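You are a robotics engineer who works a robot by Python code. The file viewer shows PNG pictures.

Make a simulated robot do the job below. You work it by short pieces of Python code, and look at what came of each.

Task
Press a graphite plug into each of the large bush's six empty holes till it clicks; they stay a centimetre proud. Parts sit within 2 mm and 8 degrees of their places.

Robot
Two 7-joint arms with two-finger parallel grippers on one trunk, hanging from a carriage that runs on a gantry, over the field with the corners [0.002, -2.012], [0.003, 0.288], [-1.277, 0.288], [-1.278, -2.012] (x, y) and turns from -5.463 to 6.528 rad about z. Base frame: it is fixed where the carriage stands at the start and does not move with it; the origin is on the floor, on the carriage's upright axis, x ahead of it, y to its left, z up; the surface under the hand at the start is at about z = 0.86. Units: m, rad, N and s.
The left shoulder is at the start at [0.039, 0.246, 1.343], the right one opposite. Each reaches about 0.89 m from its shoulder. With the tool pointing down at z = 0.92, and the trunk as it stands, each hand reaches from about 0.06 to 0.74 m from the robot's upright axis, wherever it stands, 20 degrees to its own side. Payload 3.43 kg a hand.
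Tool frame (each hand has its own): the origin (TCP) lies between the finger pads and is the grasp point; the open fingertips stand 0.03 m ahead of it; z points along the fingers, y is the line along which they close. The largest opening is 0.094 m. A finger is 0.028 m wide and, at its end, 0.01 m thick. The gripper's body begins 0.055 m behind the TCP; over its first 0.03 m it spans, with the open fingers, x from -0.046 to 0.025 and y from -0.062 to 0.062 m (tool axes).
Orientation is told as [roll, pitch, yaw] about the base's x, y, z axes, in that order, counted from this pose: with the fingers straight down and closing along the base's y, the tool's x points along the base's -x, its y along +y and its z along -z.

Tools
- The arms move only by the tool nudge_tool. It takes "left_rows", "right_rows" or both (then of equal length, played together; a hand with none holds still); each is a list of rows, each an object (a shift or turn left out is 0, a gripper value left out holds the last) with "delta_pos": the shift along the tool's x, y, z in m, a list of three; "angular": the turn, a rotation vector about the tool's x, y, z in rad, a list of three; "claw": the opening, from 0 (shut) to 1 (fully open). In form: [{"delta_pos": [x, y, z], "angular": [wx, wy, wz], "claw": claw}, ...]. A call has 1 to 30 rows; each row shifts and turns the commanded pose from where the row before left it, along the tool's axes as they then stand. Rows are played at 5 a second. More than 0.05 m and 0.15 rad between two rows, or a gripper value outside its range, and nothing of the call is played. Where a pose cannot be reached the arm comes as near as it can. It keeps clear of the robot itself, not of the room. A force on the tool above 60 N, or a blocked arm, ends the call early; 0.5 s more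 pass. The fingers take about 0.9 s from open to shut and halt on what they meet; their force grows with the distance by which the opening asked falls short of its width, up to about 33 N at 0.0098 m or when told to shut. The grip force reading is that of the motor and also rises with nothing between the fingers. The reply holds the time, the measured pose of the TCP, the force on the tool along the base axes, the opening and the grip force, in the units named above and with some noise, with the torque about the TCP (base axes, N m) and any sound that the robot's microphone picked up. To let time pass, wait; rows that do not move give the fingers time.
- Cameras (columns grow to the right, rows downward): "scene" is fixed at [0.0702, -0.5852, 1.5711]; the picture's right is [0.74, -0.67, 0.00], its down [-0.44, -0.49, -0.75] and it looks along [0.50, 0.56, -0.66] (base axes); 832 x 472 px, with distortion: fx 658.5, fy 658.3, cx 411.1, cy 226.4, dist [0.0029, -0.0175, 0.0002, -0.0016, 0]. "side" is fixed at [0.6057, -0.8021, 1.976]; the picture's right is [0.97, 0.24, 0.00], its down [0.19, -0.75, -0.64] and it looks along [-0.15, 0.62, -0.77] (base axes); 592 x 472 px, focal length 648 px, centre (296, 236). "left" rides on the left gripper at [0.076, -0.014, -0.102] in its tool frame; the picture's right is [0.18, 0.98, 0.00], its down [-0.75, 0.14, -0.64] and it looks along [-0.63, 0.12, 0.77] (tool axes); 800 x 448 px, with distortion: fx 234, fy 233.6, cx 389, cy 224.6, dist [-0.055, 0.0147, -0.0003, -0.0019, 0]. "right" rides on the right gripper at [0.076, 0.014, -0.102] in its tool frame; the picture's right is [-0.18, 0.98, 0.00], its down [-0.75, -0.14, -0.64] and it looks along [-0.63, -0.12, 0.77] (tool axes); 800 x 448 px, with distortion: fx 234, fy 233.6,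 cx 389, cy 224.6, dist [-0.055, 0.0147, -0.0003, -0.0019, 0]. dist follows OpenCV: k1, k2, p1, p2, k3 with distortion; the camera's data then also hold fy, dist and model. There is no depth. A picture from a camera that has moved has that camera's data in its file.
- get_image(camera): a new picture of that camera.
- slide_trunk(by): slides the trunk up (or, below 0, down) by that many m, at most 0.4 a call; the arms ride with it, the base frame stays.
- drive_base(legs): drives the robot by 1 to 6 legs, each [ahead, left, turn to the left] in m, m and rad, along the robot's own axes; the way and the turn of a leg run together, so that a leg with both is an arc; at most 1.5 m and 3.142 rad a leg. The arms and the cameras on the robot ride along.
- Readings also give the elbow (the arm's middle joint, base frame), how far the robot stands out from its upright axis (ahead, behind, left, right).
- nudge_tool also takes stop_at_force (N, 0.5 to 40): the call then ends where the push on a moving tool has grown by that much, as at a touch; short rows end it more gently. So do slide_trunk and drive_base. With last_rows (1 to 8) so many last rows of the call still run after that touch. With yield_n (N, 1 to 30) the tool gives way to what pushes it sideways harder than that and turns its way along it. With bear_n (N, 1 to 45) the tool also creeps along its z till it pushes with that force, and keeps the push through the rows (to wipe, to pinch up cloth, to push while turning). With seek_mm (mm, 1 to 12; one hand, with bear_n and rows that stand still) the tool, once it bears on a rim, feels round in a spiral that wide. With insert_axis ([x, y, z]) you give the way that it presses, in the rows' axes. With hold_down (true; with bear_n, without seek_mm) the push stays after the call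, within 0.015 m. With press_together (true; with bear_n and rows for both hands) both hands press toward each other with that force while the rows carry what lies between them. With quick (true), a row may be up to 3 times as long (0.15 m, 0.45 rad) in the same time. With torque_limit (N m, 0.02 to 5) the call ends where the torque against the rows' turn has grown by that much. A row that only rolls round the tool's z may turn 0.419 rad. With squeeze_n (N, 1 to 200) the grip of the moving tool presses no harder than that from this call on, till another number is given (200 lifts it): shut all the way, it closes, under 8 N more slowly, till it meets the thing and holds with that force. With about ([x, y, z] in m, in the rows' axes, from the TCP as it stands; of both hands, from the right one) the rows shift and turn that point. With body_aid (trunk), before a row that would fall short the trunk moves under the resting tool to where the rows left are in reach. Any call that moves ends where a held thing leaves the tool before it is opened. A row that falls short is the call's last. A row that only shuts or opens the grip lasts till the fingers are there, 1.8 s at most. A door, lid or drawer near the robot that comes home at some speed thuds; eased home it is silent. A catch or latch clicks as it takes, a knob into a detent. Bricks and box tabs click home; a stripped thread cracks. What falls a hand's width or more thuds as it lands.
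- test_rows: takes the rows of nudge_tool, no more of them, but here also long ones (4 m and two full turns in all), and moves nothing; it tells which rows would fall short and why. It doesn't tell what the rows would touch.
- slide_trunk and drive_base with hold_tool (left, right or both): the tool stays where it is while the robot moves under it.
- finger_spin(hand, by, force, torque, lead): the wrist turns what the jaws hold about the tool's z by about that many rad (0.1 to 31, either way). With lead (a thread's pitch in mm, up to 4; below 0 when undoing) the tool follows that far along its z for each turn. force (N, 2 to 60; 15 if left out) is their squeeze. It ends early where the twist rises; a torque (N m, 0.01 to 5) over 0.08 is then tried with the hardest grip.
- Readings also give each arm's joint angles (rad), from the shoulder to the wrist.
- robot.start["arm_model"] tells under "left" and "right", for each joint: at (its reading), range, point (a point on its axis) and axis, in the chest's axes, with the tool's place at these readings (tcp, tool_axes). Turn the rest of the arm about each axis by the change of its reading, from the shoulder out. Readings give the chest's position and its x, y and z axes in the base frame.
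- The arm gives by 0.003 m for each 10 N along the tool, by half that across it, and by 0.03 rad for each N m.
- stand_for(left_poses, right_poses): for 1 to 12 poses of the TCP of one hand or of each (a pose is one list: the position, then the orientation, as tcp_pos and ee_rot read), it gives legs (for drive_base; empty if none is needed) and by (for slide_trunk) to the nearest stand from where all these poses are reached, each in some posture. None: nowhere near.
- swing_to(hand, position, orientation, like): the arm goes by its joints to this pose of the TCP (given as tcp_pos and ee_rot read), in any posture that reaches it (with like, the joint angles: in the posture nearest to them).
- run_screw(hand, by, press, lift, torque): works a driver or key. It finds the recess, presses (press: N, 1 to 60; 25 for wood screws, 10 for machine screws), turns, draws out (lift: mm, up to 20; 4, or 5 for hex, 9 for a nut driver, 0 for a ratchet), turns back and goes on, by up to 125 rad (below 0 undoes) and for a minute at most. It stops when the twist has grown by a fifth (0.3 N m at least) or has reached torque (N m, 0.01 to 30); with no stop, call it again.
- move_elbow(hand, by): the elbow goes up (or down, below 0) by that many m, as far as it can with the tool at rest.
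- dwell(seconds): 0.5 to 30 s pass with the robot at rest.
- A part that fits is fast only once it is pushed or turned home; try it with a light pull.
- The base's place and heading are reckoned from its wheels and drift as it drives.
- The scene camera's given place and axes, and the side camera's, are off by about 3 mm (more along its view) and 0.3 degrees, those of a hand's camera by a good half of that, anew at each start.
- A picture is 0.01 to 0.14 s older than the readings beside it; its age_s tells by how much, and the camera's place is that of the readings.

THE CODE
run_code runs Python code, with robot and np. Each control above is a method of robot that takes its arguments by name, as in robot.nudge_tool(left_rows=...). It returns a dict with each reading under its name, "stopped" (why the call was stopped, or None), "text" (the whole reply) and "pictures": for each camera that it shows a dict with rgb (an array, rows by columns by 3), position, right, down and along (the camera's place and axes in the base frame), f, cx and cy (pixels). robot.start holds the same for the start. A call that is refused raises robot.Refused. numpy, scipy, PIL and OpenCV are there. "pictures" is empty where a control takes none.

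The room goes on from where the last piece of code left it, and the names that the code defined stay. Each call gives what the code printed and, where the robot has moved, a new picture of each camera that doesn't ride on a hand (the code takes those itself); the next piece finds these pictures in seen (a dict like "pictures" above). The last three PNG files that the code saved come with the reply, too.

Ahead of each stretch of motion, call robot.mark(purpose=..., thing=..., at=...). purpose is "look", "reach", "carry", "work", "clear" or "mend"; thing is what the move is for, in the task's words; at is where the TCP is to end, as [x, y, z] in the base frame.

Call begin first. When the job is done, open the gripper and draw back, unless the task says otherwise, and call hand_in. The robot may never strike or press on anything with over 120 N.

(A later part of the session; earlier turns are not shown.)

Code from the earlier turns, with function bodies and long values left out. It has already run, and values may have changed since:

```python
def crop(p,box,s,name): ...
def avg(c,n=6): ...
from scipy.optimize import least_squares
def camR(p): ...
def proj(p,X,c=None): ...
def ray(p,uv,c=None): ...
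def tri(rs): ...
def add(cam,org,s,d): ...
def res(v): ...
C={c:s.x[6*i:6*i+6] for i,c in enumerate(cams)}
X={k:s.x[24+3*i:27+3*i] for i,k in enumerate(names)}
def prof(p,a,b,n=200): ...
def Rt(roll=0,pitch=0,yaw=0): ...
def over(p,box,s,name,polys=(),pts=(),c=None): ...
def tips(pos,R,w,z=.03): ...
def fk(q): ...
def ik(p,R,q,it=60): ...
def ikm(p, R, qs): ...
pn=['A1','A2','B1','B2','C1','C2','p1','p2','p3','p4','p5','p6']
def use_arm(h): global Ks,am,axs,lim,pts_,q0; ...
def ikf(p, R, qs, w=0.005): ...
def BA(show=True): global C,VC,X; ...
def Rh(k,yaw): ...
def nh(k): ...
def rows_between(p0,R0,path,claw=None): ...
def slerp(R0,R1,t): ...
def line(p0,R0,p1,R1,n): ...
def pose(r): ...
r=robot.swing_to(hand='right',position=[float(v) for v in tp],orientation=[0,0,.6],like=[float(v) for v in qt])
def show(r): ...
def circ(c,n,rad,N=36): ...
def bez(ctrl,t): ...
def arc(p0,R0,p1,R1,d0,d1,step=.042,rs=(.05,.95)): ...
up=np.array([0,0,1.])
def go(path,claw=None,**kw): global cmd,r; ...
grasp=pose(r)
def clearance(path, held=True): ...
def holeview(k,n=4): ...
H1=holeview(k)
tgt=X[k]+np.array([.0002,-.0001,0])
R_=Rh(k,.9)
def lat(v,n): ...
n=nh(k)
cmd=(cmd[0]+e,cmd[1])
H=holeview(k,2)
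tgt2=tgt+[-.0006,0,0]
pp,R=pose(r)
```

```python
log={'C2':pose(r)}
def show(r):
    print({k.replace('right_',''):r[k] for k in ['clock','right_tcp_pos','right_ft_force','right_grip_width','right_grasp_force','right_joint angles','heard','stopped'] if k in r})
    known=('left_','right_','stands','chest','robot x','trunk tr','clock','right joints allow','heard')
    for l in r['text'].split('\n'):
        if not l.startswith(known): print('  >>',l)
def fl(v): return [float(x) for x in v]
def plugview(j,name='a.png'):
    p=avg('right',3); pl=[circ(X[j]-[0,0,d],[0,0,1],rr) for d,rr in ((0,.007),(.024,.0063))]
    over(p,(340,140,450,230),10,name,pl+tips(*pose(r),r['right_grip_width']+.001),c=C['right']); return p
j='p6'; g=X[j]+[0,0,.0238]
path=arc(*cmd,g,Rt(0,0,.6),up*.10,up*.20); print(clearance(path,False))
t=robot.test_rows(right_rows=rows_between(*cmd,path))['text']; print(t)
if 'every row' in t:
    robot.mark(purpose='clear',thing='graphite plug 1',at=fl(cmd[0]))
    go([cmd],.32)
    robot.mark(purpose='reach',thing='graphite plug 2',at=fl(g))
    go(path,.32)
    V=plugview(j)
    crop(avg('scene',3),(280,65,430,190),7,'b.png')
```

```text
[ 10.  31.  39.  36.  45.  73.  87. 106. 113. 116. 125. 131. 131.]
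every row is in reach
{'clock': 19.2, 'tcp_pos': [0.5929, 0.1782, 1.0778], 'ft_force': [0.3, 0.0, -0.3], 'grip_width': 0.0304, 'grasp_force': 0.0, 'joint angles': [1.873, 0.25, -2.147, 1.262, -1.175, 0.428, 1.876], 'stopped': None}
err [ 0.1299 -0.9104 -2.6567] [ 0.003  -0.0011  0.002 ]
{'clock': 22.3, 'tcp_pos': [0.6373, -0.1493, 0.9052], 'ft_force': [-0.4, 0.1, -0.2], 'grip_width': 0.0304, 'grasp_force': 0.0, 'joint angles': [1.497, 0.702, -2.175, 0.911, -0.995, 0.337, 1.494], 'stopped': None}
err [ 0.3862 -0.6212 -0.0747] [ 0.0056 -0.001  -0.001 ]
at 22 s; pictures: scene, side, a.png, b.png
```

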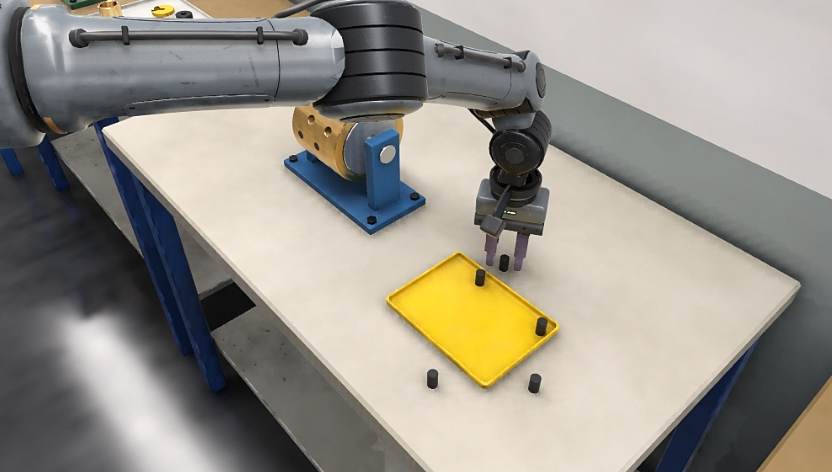

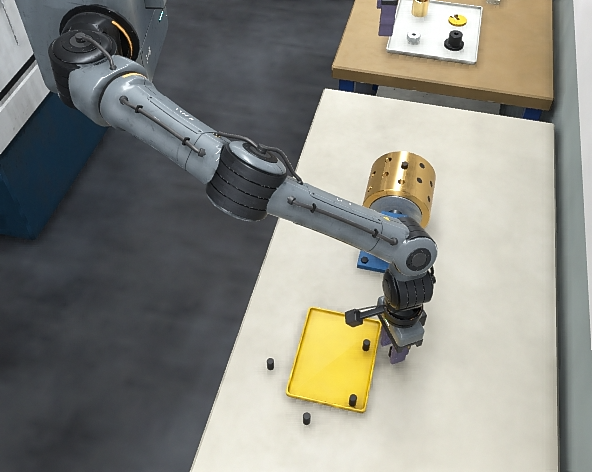

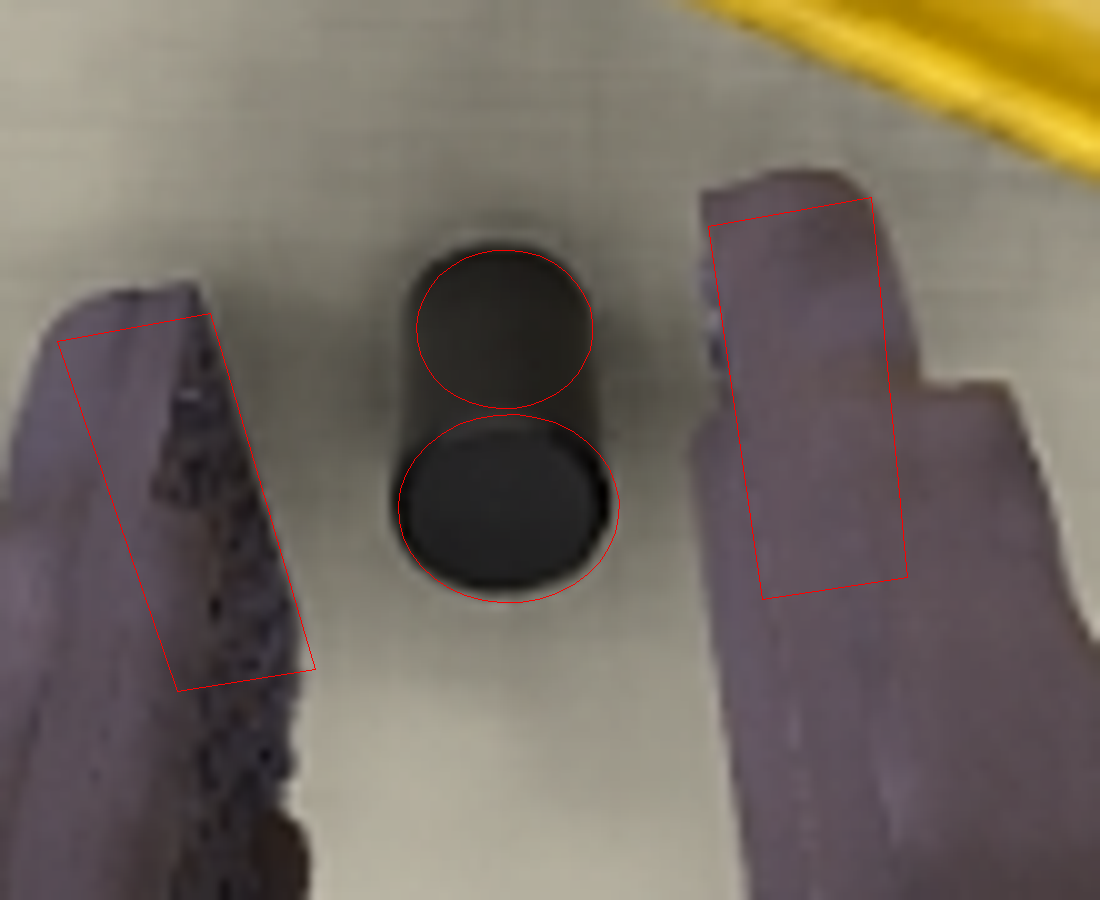

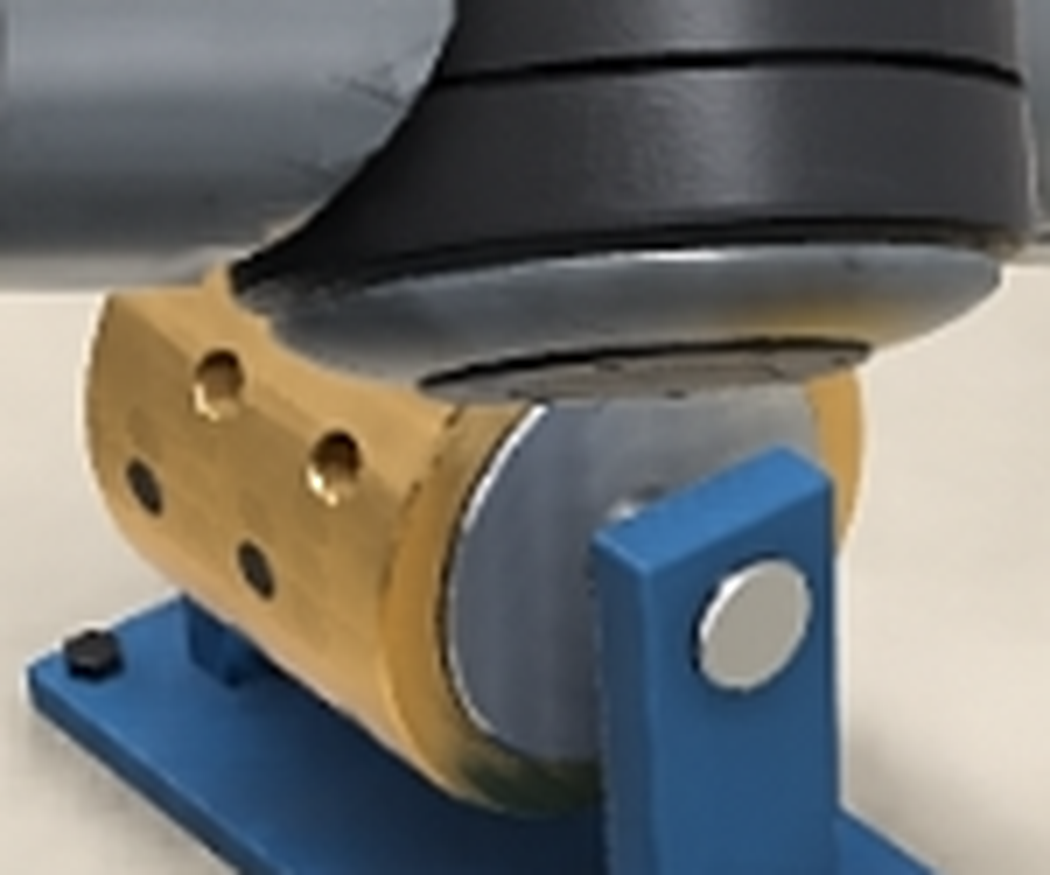

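```python
def grip(dx,dy):
    global grasp
    g2=cmd[0]+cmd[1]@np.array([dx,dy,0])
    go([(g2,cmd[1])]*2,claw=[.25,0]); grasp=pose(r)
    return r['right_grip_width']>.011 and r['right_grasp_force']>25
ok=grip(0,.0011)
k='C1'
path=arc(*cmd,X[k]+nh(k)*.080,Rh(k,.9),up*.20,nh(k)*.09); print(clearance(path))
t=robot.test_rows(right_rows=rows_between(*cmd,path))['text']; print(t)
if ok and 'every row' in t:
    robot.mark(purpose='carry',thing='graphite plug 2',at=fl(X[k]+nh(k)*.05))
    go(path,0); H2=holeview(k)
```

```text
{'clock': 23.1, 'tcp_pos': [0.6364, -0.1488, 0.905], 'ft_force': [0.6, -0.3, 0.4], 'grip_width': 0.0126, 'grasp_force': 33.0, 'joint angles': [1.499, 0.705, -2.175, 0.918, -0.995, 0.332, 1.496], 'stopped': None}
err [ 0.1073 -1.0291 -0.2747] [ 0.0039 -0.0022 -0.001 ]
[130. 126. 119. 119. 120. 110.  99.  82.  68.  57.  52.  36.  22.]
every row is in reach
{'clock': 26.2, 'tcp_pos': [0.592, 0.1315, 1.1245], 'ft_force': [0.6, 0.9, -0.6], 'grip_width': 0.0126, 'grasp_force': 33.1, 'joint angles': [1.97, 0.365, -2.138, 1.354, -1.243, 0.452, 1.824], 'stopped': None}
err [-0.9056 -3.4723 -0.0295] [-0.0014 -0.0002 -0.001 ]
at 26 s; pictures: scene, side, a.png, b.png
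```

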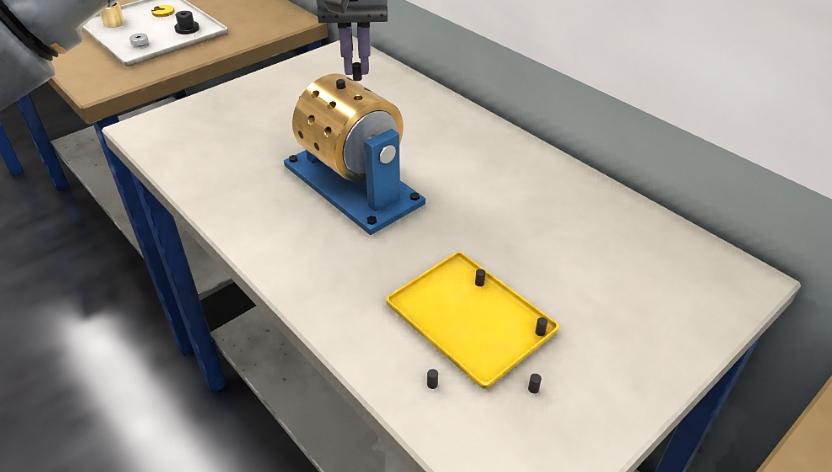

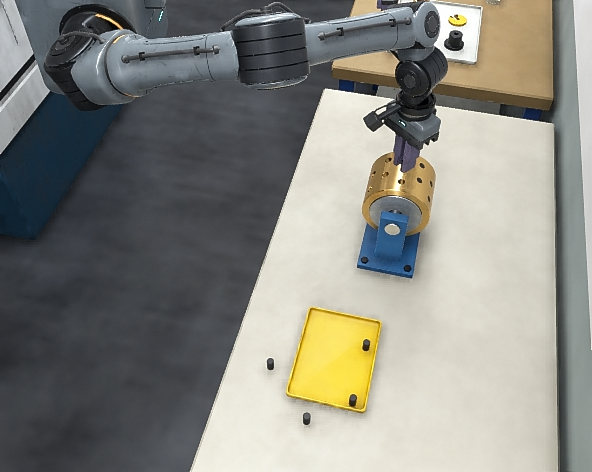

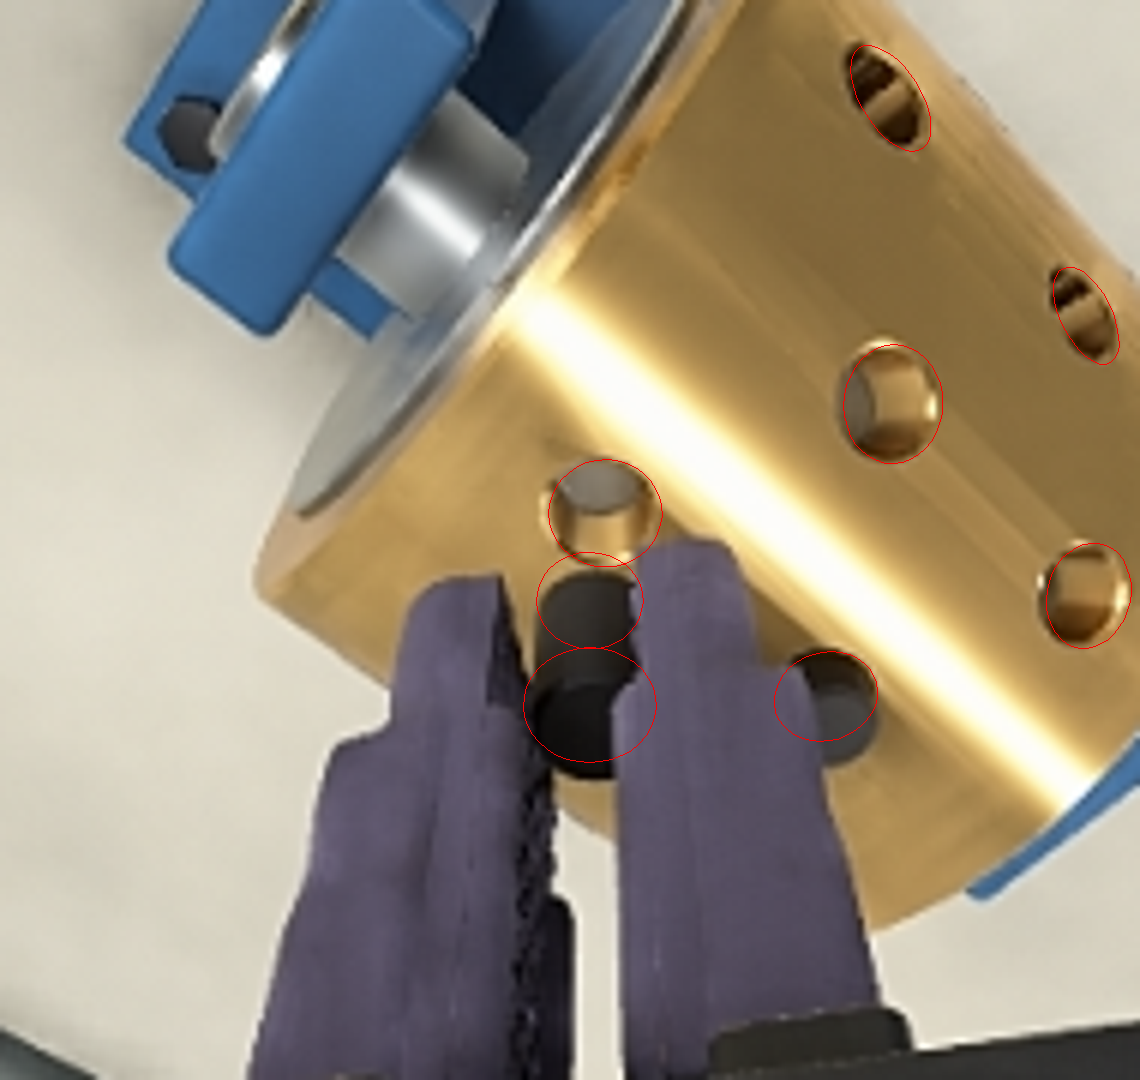

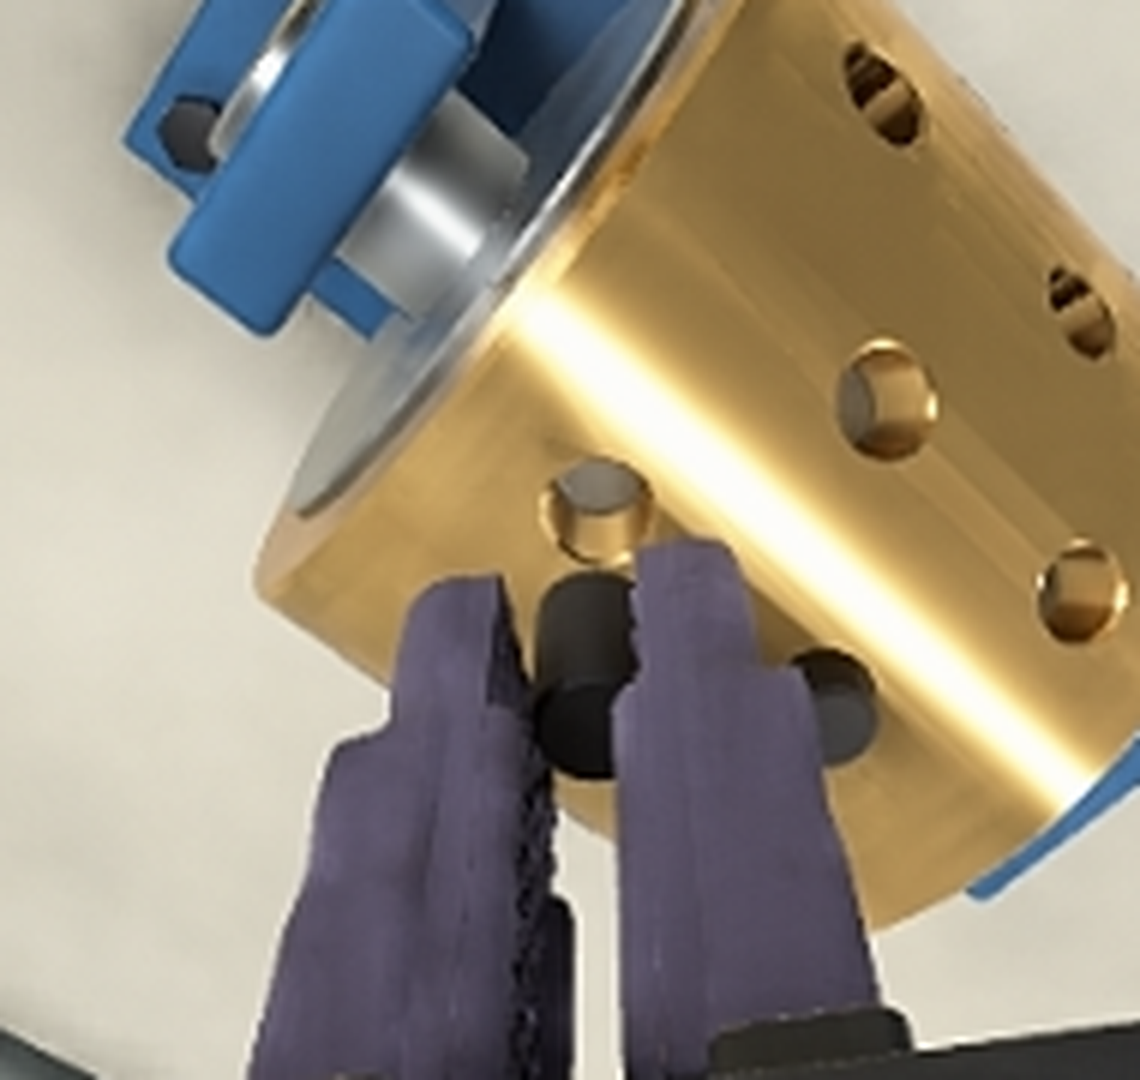

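```python
Rct=camR(dict(right=[-.1830,.9831,0],down=[-.7538,-.1403,-.6419],along=[-.6311,-.1175,.7668])); tct=np.array([.076,.014,-.102])
def toolof(p):
    R=camR(p)@Rct.T; return np.array(p['position'])-R@tct,R
def rel(p,ob,k):
    ks=list(ob); uv=np.array([ob[j] for j in ks])/6+[290,70]; Xs=np.array([X[j] for j in ks])
    f=lambda d:np.r_[((proj(p,Xs+d,C['right'])-uv)/.35).ravel(),d/.001,d@nh(k)/.0004]
    s=least_squares(f,np.zeros(3),x_scale=.001); pp,R=toolof(p)
    print('shift',s.x*1000,'res',s.fun[:-4].round(1),'tool',pp,'axis err',R.T@nh(k))
    return R.T@(X[k]+s.x-pp),R.T@nh(k)
ref,_=rel(H,dict(C1=(258,409),B1=(661,254),B2=(952,531),A2=(949,150)),'C2'); print(ref)
print(rel(H1,dict(C1=(309,269),C2=(579,494),B1=(630,146),B2=(872,381),A2=(868,72)),'C2'))
h_,n_=rel(H2,dict(C1=(598,511),B1=(887,400),B2=(1083,592),A1=(884,94),A2=(1082,312)),'C1'); print(h_)
```

```text
shift [-0.5762 -0.8523 -0.0253] res [-0.1 -0.2 -0.1  0.2 -0.1 -0.3  0.5  0.5] tool [0.5925 0.1775 1.0798] axis err [-0.0027 -0.0005 -1.    ]
[-0.0006  0.0005  0.0354]
shift [ 0.1785 -0.46   -0.0691] res [-0.3  0.3 -0.1 -0.6 -0.1  0.3 -0.3  0.1  1.  -0.2] tool [0.5924 0.1802 1.1254] axis err [-0.0042 -0.0049 -1.    ]
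(array([ 0.0008, -0.0013,  0.081 ]), array([-0.0042, -0.0049, -1.    ]))
shift [ 0.2363 -1.1248 -0.0583] res [ 0.1 -0.2  0.1  0.3  0.1  0.4  0.4 -0.1 -0.4 -0.1] tool [0.5927 0.1319 1.1252] axis err [ 0.0035 -0.0008 -1.    ]
[-0.0021  0.0009  0.0808]
at 26 s; pictures: none, as the robot has not moved
```

```python
def insert(k,h_,vmid,no):
    global cmd,tgt,n,R_
    n=nh(k); R_=cmd[1]; pp,R=pose(r)
    off=np.array([ref[0]-(vmid-666)*.000115,ref[1],0])
    tgt=pp+R@(h_-off); tgt=tgt-lat(R[:,2]*.048,n)
    cmd=(pp,R_); print('side shift',lat(tgt-pp,n)*1000,'tgt-X',(tgt-X[k])*1000)
    g=tgt+n*.0510; s0=(pp-tgt)@n; e=lat(pp-tgt,n)
    go([(tgt+n*(s0+(.051-s0)*t)+e*w,R_) for t,w in ((.3,.4),(.7,0),(.92,0),(1,0))],0)
    if r['stopped']: return False
    robot.mark(purpose='work',thing='graphite plug %d'%no,at=fl(tgt+n*.033))
    go([(tgt+n*h,R_) for h in (.0493,.0475,.045,.042,.039,.036,.034)],0,stop_at_force=8)
    d=(pose(r)[0]-tgt)@n; print('height',d,'push',np.array(r['right_ft_force'])@n)
    return not r['stopped'] and d<.039
def press():
    F=lat(np.array(r['right_ft_force']),n); t2=tgt+np.clip(F*.00015,-.0008,.0008)
    go([(t2+n*h,R_) for h in (.0325,.031,.0295,.028)],0,stop_at_force=22)
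    d=(pose(r)[0]-tgt)@n; print('height',d,'push',np.array(r['right_ft_force'])@n)
    if r['stopped'] or 'heard' not in r: return False
    go([(t2+n*h,R_) for h in (.033,d+.0028)],0)
    d2=(pose(r)[0]-tgt)@n; f=np.array(r['right_ft_force'])@n; print('height',d2,'push',f)
    return d2-d<.0007 and f<-1.5
if insert('C1',h_,675,2): print(press())
Hx=holeview(k,2)
```

```text
side shift [-0.034   0.5323  0.    ] tgt-X [-0.9397 -2.9399 -0.796 ]
{'clock': 27.2, 'tcp_pos': [0.5935, 0.1344, 1.0949], 'ft_force': [0.0, -0.8, -0.2], 'grip_width': 0.0126, 'grasp_force': 32.8, 'joint angles': [1.916, 0.365, -2.14, 1.347, -1.21, 0.408, 1.831], 'stopped': None}
err [1.534  2.3677 0.1665] [-0.002  -0.0009 -0.001 ]
{'clock': 28.6, 'tcp_pos': [0.5915, 0.1339, 1.0925], 'ft_force': [-0.3, -0.1, 1.6], 'grip_width': 0.0126, 'grasp_force': 33.2, 'joint angles': [1.909, 0.365, -2.138, 1.347, -1.21, 0.403, 1.831], 'stopped': "stopped in row 5 (right hand): the force on the tool changed by as much as was asked; the commanded pose now lies on the row's line, as far along as the tool got"}
  >> stopped in row 5 (right hand): the force on the tool changed by as much as was asked; the commanded pose now lies on the row's line, as far along as the tool got
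err [-0.466   1.8677 14.7665] [-0.0022  0.0005 -0.001 ]
height 0.04876653805657405 push 1.6
at 29 s; pictures: scene, side, a.png, b.png
```

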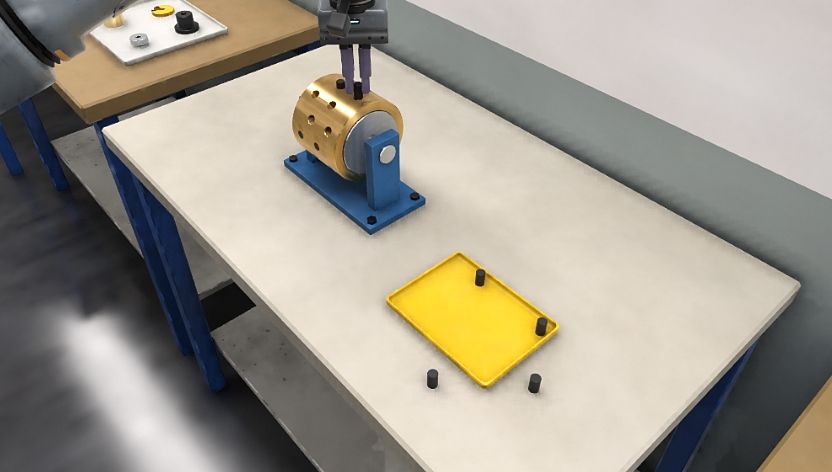

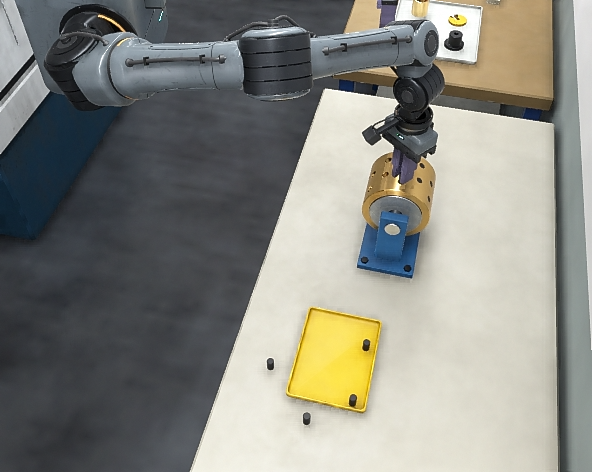

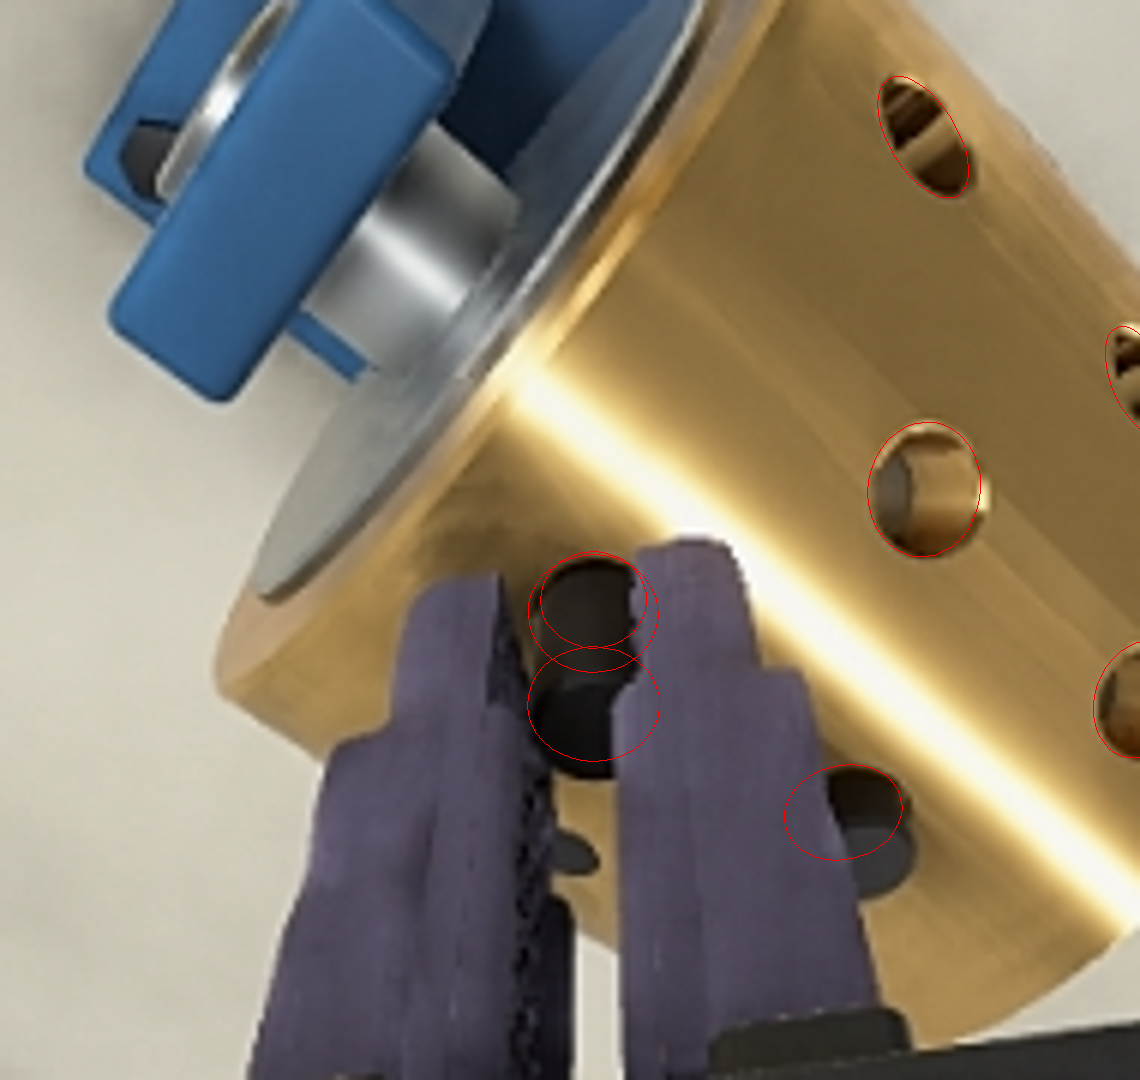

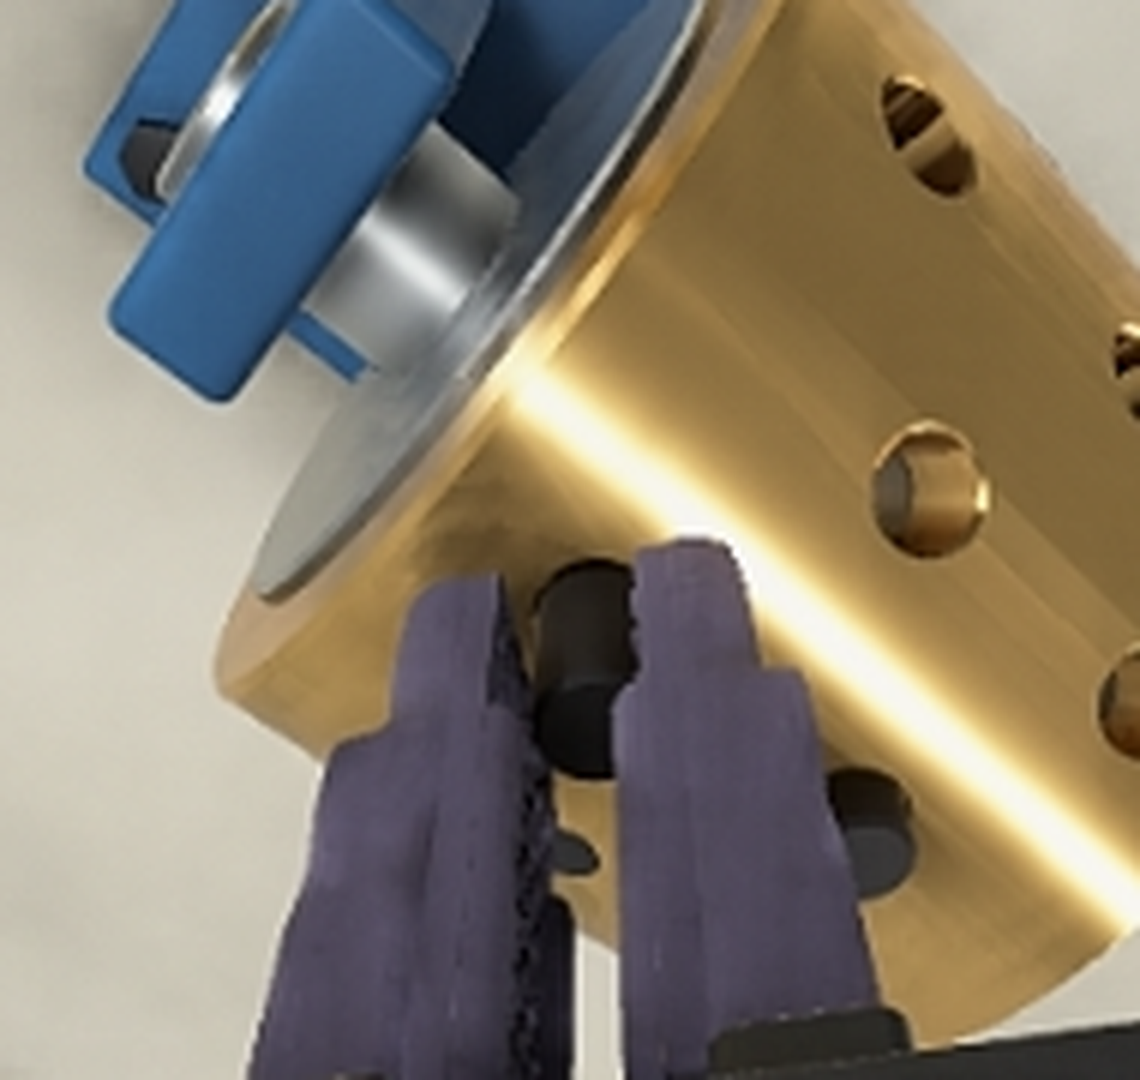

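```python
h_,n_=rel(Hx,dict(B1=(932,489),A1=(929,135)),'C1'); print(h_)
crop(Hx,(400,75,510,215),8,'a.png')
S=avg('scene',4)
over(S,(330,60,385,115),16,'b.png',[circ(X[j],nh(j),.0078) for j in pn[:6]],c=VC['scene'])
print(r['text'])
```

```text
shift [-0.5829  0.3447  0.0343] res [-0.5 -0.2  0.4  0.2] tool [0.5922 0.1339 1.0939] axis err [ 0.0035 -0.0021 -1.    ]
[-0.0014  0.0009  0.0493]
clock: 28.6
left_tcp_pos: [0.4935, 0.4309, 1.2427]
left_ee_rot: [0.001, 0.0, 0.197]
left_ft_force: [0.2, 0.0, 0.8]
left_wrist_torque: [0.02, -0.01, 0.04]
left_grip_width: 0.0939
left_grasp_force: 0.0
left_joint angles: [2.136, 0.318, -1.974, 1.414, -1.457, 0.56, 2.59]
left_elbow: [0.2395, 0.5771, 1.5126]
right_tcp_pos: [0.5915, 0.1339, 1.0925]
right_ee_rot: [-0.001, 0.002, 0.899]
right_ft_force: [-0.3, -0.1, 1.6]
right_wrist_torque: [-0.01, 0.01, -0.01]
right_grip_width: 0.0126
right_grasp_force: 33.2
right_joint angles: [1.909, 0.365, -2.138, 1.347, -1.21, 0.403, 1.831]
right_elbow: [0.3992, -0.0696, 1.4332]
right joints allow a turn about the tool's z of: [1.222, -5.061]
trunk travel left (down, up): [-0.496, 0.285]
robot x, y, heading: [-0.0209, 0.1962, 0.192]
stands out: [0.638, 0.094, 0.405, 0.427]
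chest position: [-0.0157, 0.199, 1.3426]
chest axes: [[0.981, 0.1941, 0.0], [-0.1941, 0.981, 0.0], [0.0, 0.0, 1.0]]
stopped in row 5 (right hand): the force on the tool changed by as much as was asked; the commanded pose now lies on the row's line, as far along as the tool got
at 29 s; pictures: a.png, b.png
```

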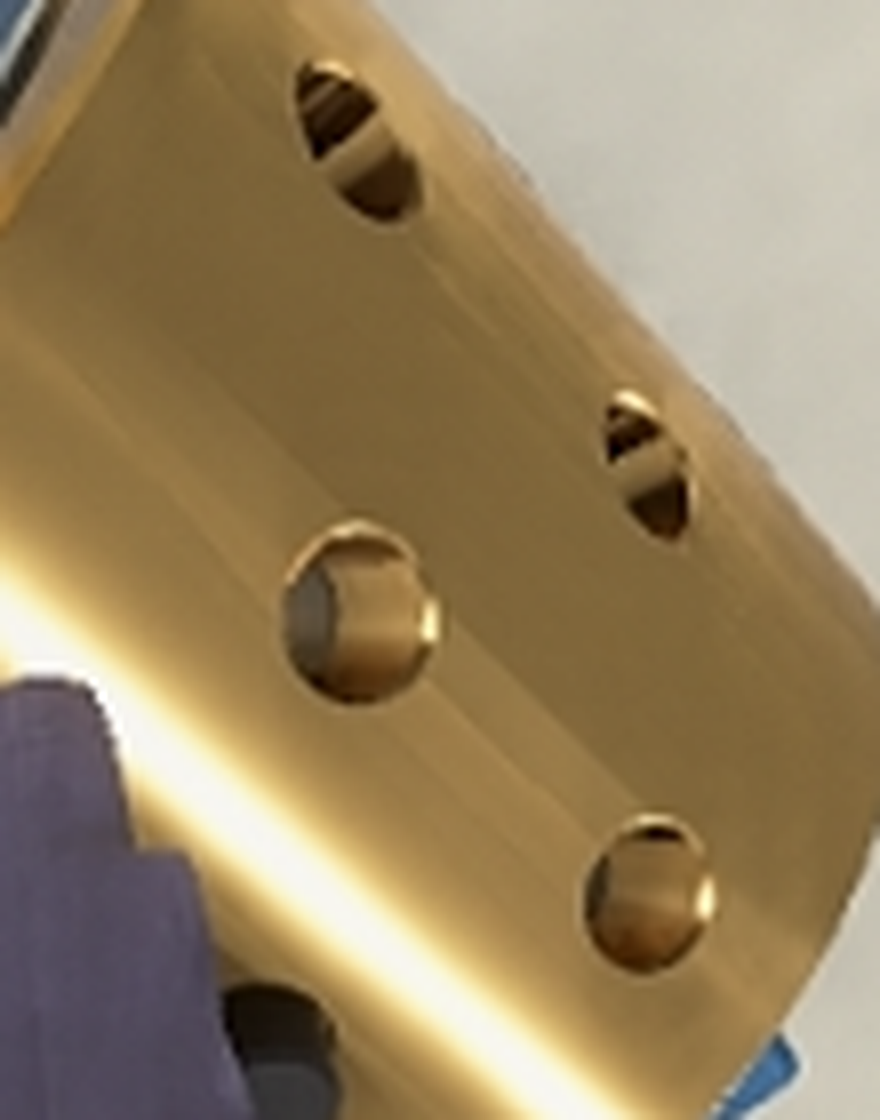

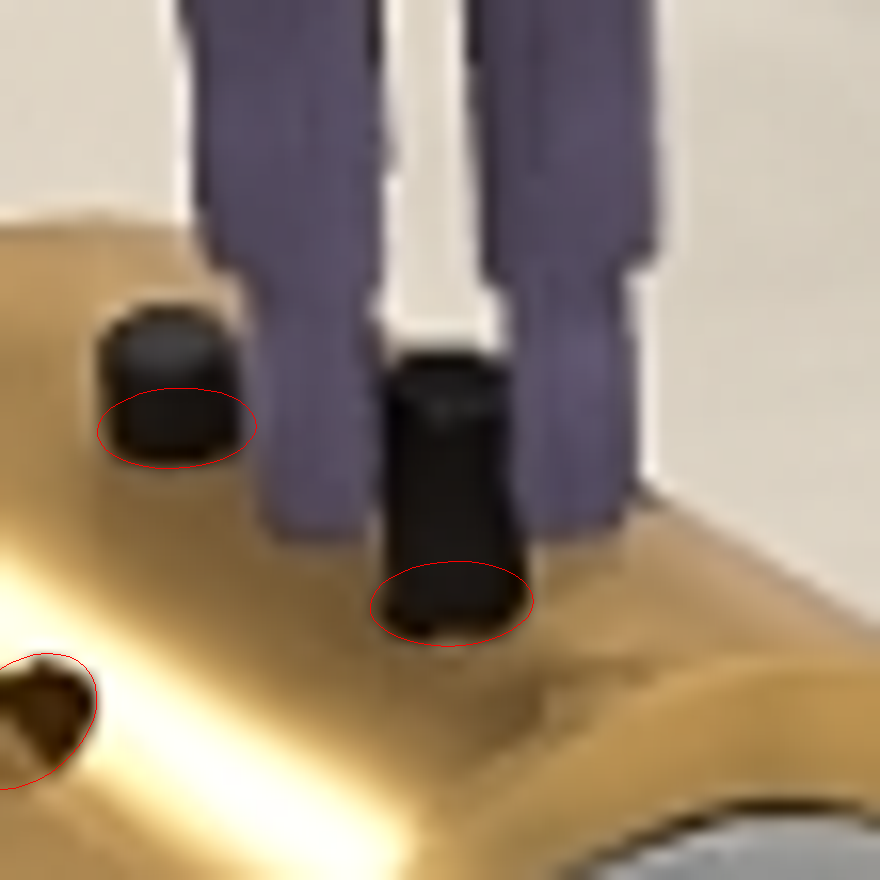

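```python
def seek(nr=3,mm=2.5,F=16):
    global r
    r=robot.nudge_tool(right_rows=[{'claw':0}]*nr,bear_n=F,seek_mm=mm); show(r)
    print('tcp-hole',(pose(r)[0]-X[k])@n,lat(pose(r)[0]-X[k],n)*1000,'push',np.array(r['right_ft_force'])@n)
seek()
Hx=holeview(k,2)
```

```text
{'clock': 31.6, 'tcp_pos': [0.592, 0.1337, 1.0787], 'ft_force': [1.3, -0.7, 0.2], 'grip_width': 0.0126, 'grasp_force': 33.1, 'joint angles': [1.88, 0.372, -2.129, 1.349, -1.197, 0.379, 1.834], 'stopped': 'stopped in row 3 (right hand): it sank and bears again, or is held from two sides; the commanded pose is now the measured one'}
  >> the right tool went since the first touch: [-0.0011, -0.0003, -0.0139]
  >> stopped in row 3 (right hand): it sank and bears again, or is held from two sides; the commanded pose is now the measured one
tcp-hole 0.03417049508015513 [-0.9056 -1.2723  0.    ] push 0.2
at 32 s; pictures: scene, side, a.png, b.png
```

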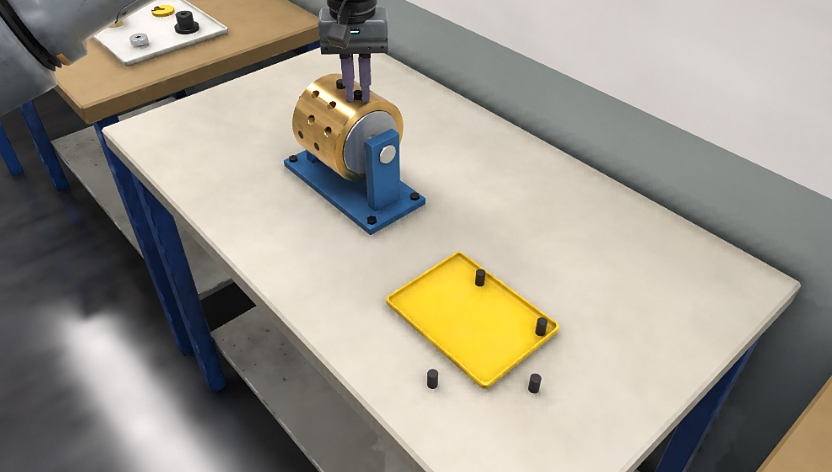

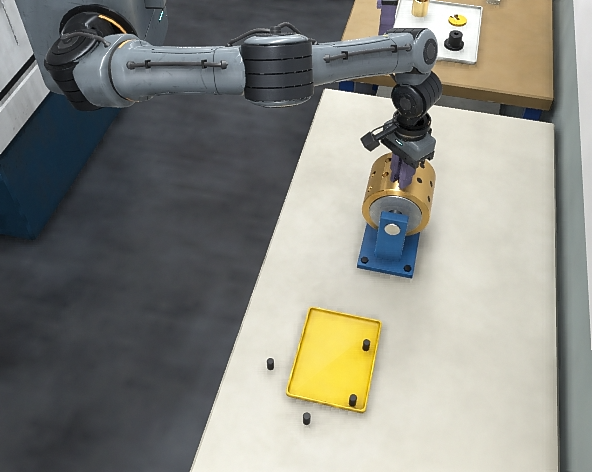

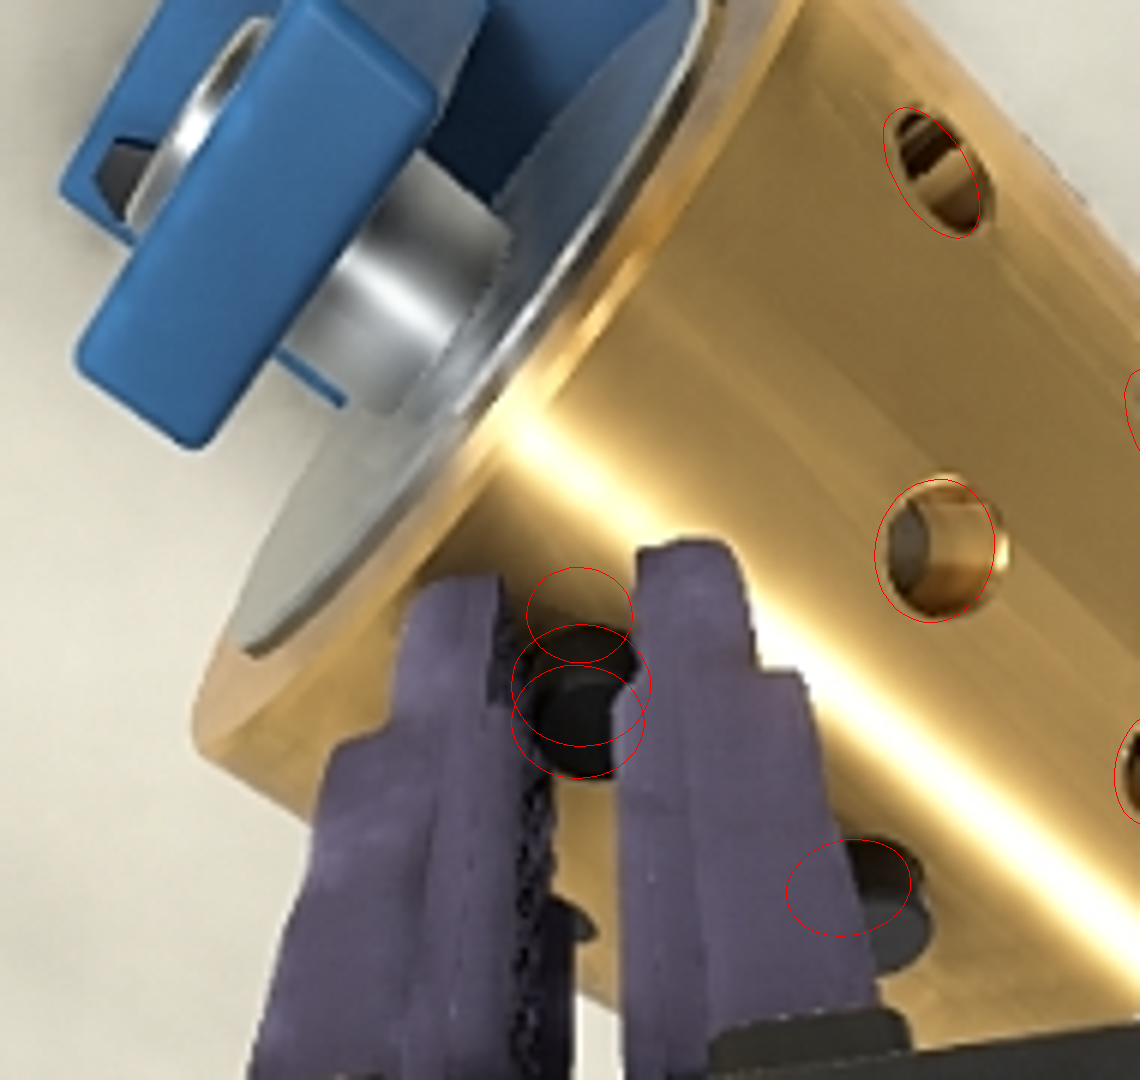

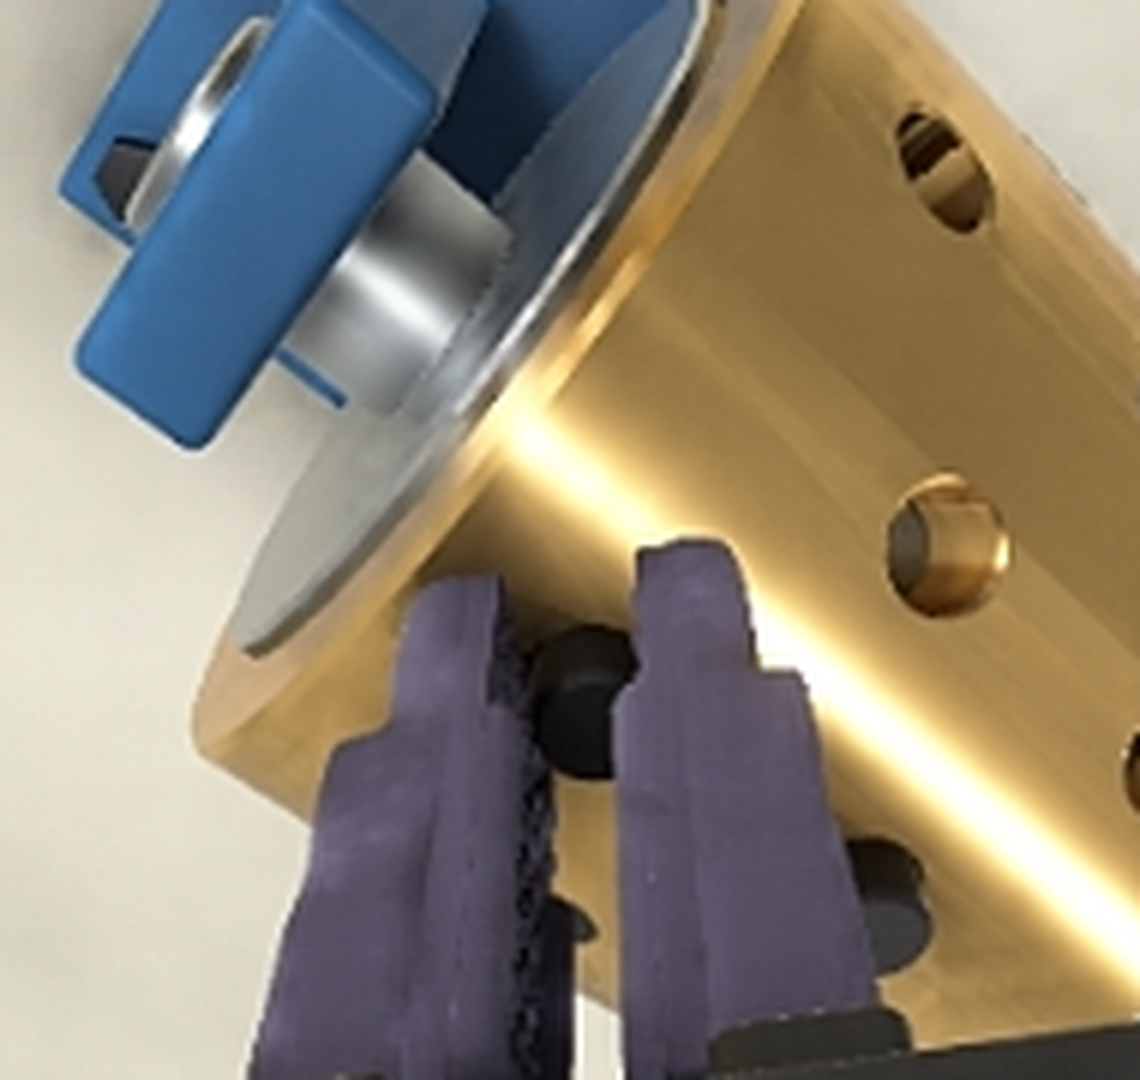

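```python
print(rel(Hx,dict(B1=(948,546),A1=(945,169)),'C1'))
def zrows(ds,**kw):
    global r
    r=robot.nudge_tool(right_rows=[{'delta_pos':[0,0,float(d)],'claw':0} for d in ds],**kw); show(r)
    f=np.array(r['right_ft_force'])@n; print('tcp-hole',round((pose(r)[0]-X[k])@n,4),lat(pose(r)[0]-X[k],n)*1000,'push',f); return f
f=zrows([.002,.002,.0015,.0015],stop_at_force=26)
if 'heard' in r and not r['stopped']:
    d=(f+4.5)*.00042; zrows([-d*.6,-d*.4])
```

```text
shift [-1.221   0.6434 -0.0614] res [-0.2  0.6 -0.1 -0.5] tool [0.5905 0.134  1.0787] axis err [ 0.0015  0.0024 -1.    ]
(array([-0.002 ,  0.    ,  0.0343]), array([ 0.0015,  0.0024, -1.    ]))
{'clock': 32.5, 'tcp_pos': [0.592, 0.1338, 1.0786], 'ft_force': [-2.2, -0.3, 16.6], 'grip_width': 0.0126, 'grasp_force': 33.0, 'joint angles': [1.876, 0.37, -2.128, 1.347, -1.199, 0.377, 1.834], 'stopped': None}
tcp-hole 0.0341 [-0.9056 -1.1723  0.    ] push 16.6
at 33 s; pictures: scene, side
```

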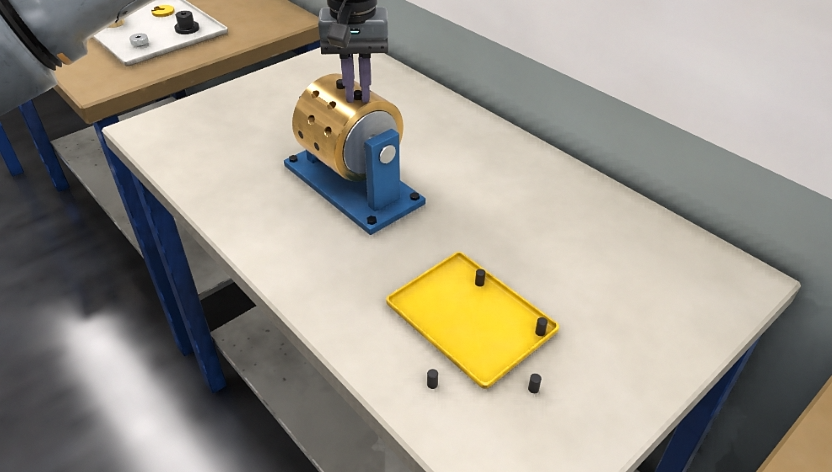

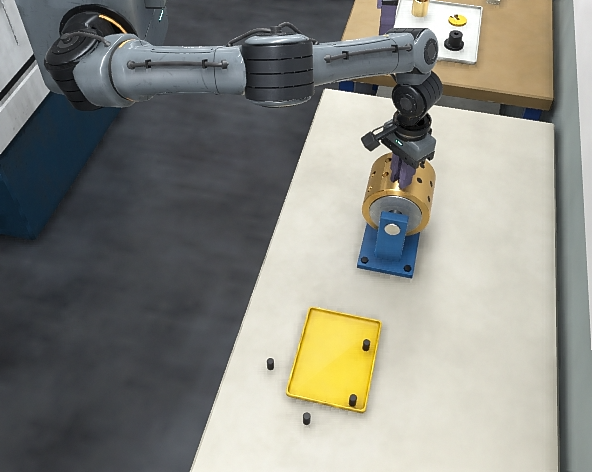

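```python
f=zrows([.0012,.0012,.0012])
if 'heard' in r and not r['stopped']:
    d=(f+4.5)*.00042; zrows([-d*.6,-d*.4])
```

```text
{'clock': 33.4, 'tcp_pos': [0.5921, 0.1338, 1.0786], 'ft_force': [-5.7, -2.6, 25.7], 'grip_width': 0.0126, 'grasp_force': 32.6, 'joint angles': [1.874, 0.368, -2.126, 1.344, -1.203, 0.38, 1.833], 'stopped': None}
tcp-hole 0.0341 [-0.8056 -1.1723  0.    ] push 25.7
at 33 s; pictures: scene, side
```

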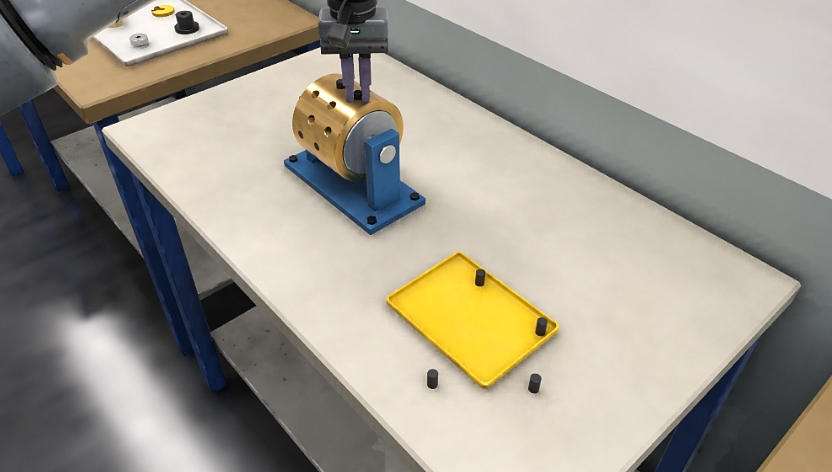

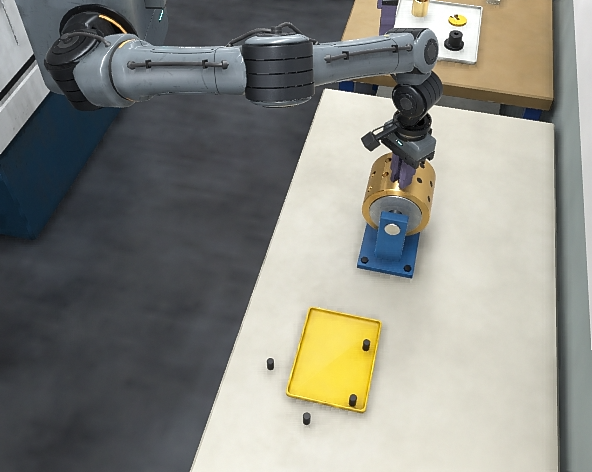

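```python
d=.0106+.002; zrows([-d*.4,-d*.35,-d*.25])
S=avg('scene',4)
over(S,(330,60,385,115),16,'b.png',[circ(X[j]+nh(j)*.01,nh(j),.007) for j in ['C1','C2']],c=VC['scene'])
```

```text
{'clock': 34.2, 'tcp_pos': [0.5919, 0.1346, 1.0778], 'ft_force': [1.7, -0.3, -2.8], 'grip_width': 0.0126, 'grasp_force': 33.1, 'joint angles': [1.876, 0.372, -2.124, 1.347, -1.204, 0.374, 1.833], 'heard': 'snap', 'stopped': None}
tcp-hole 0.0333 [-1.0056 -0.3723  0.    ] push -2.8
at 34 s; pictures: scene, side, b.png
```

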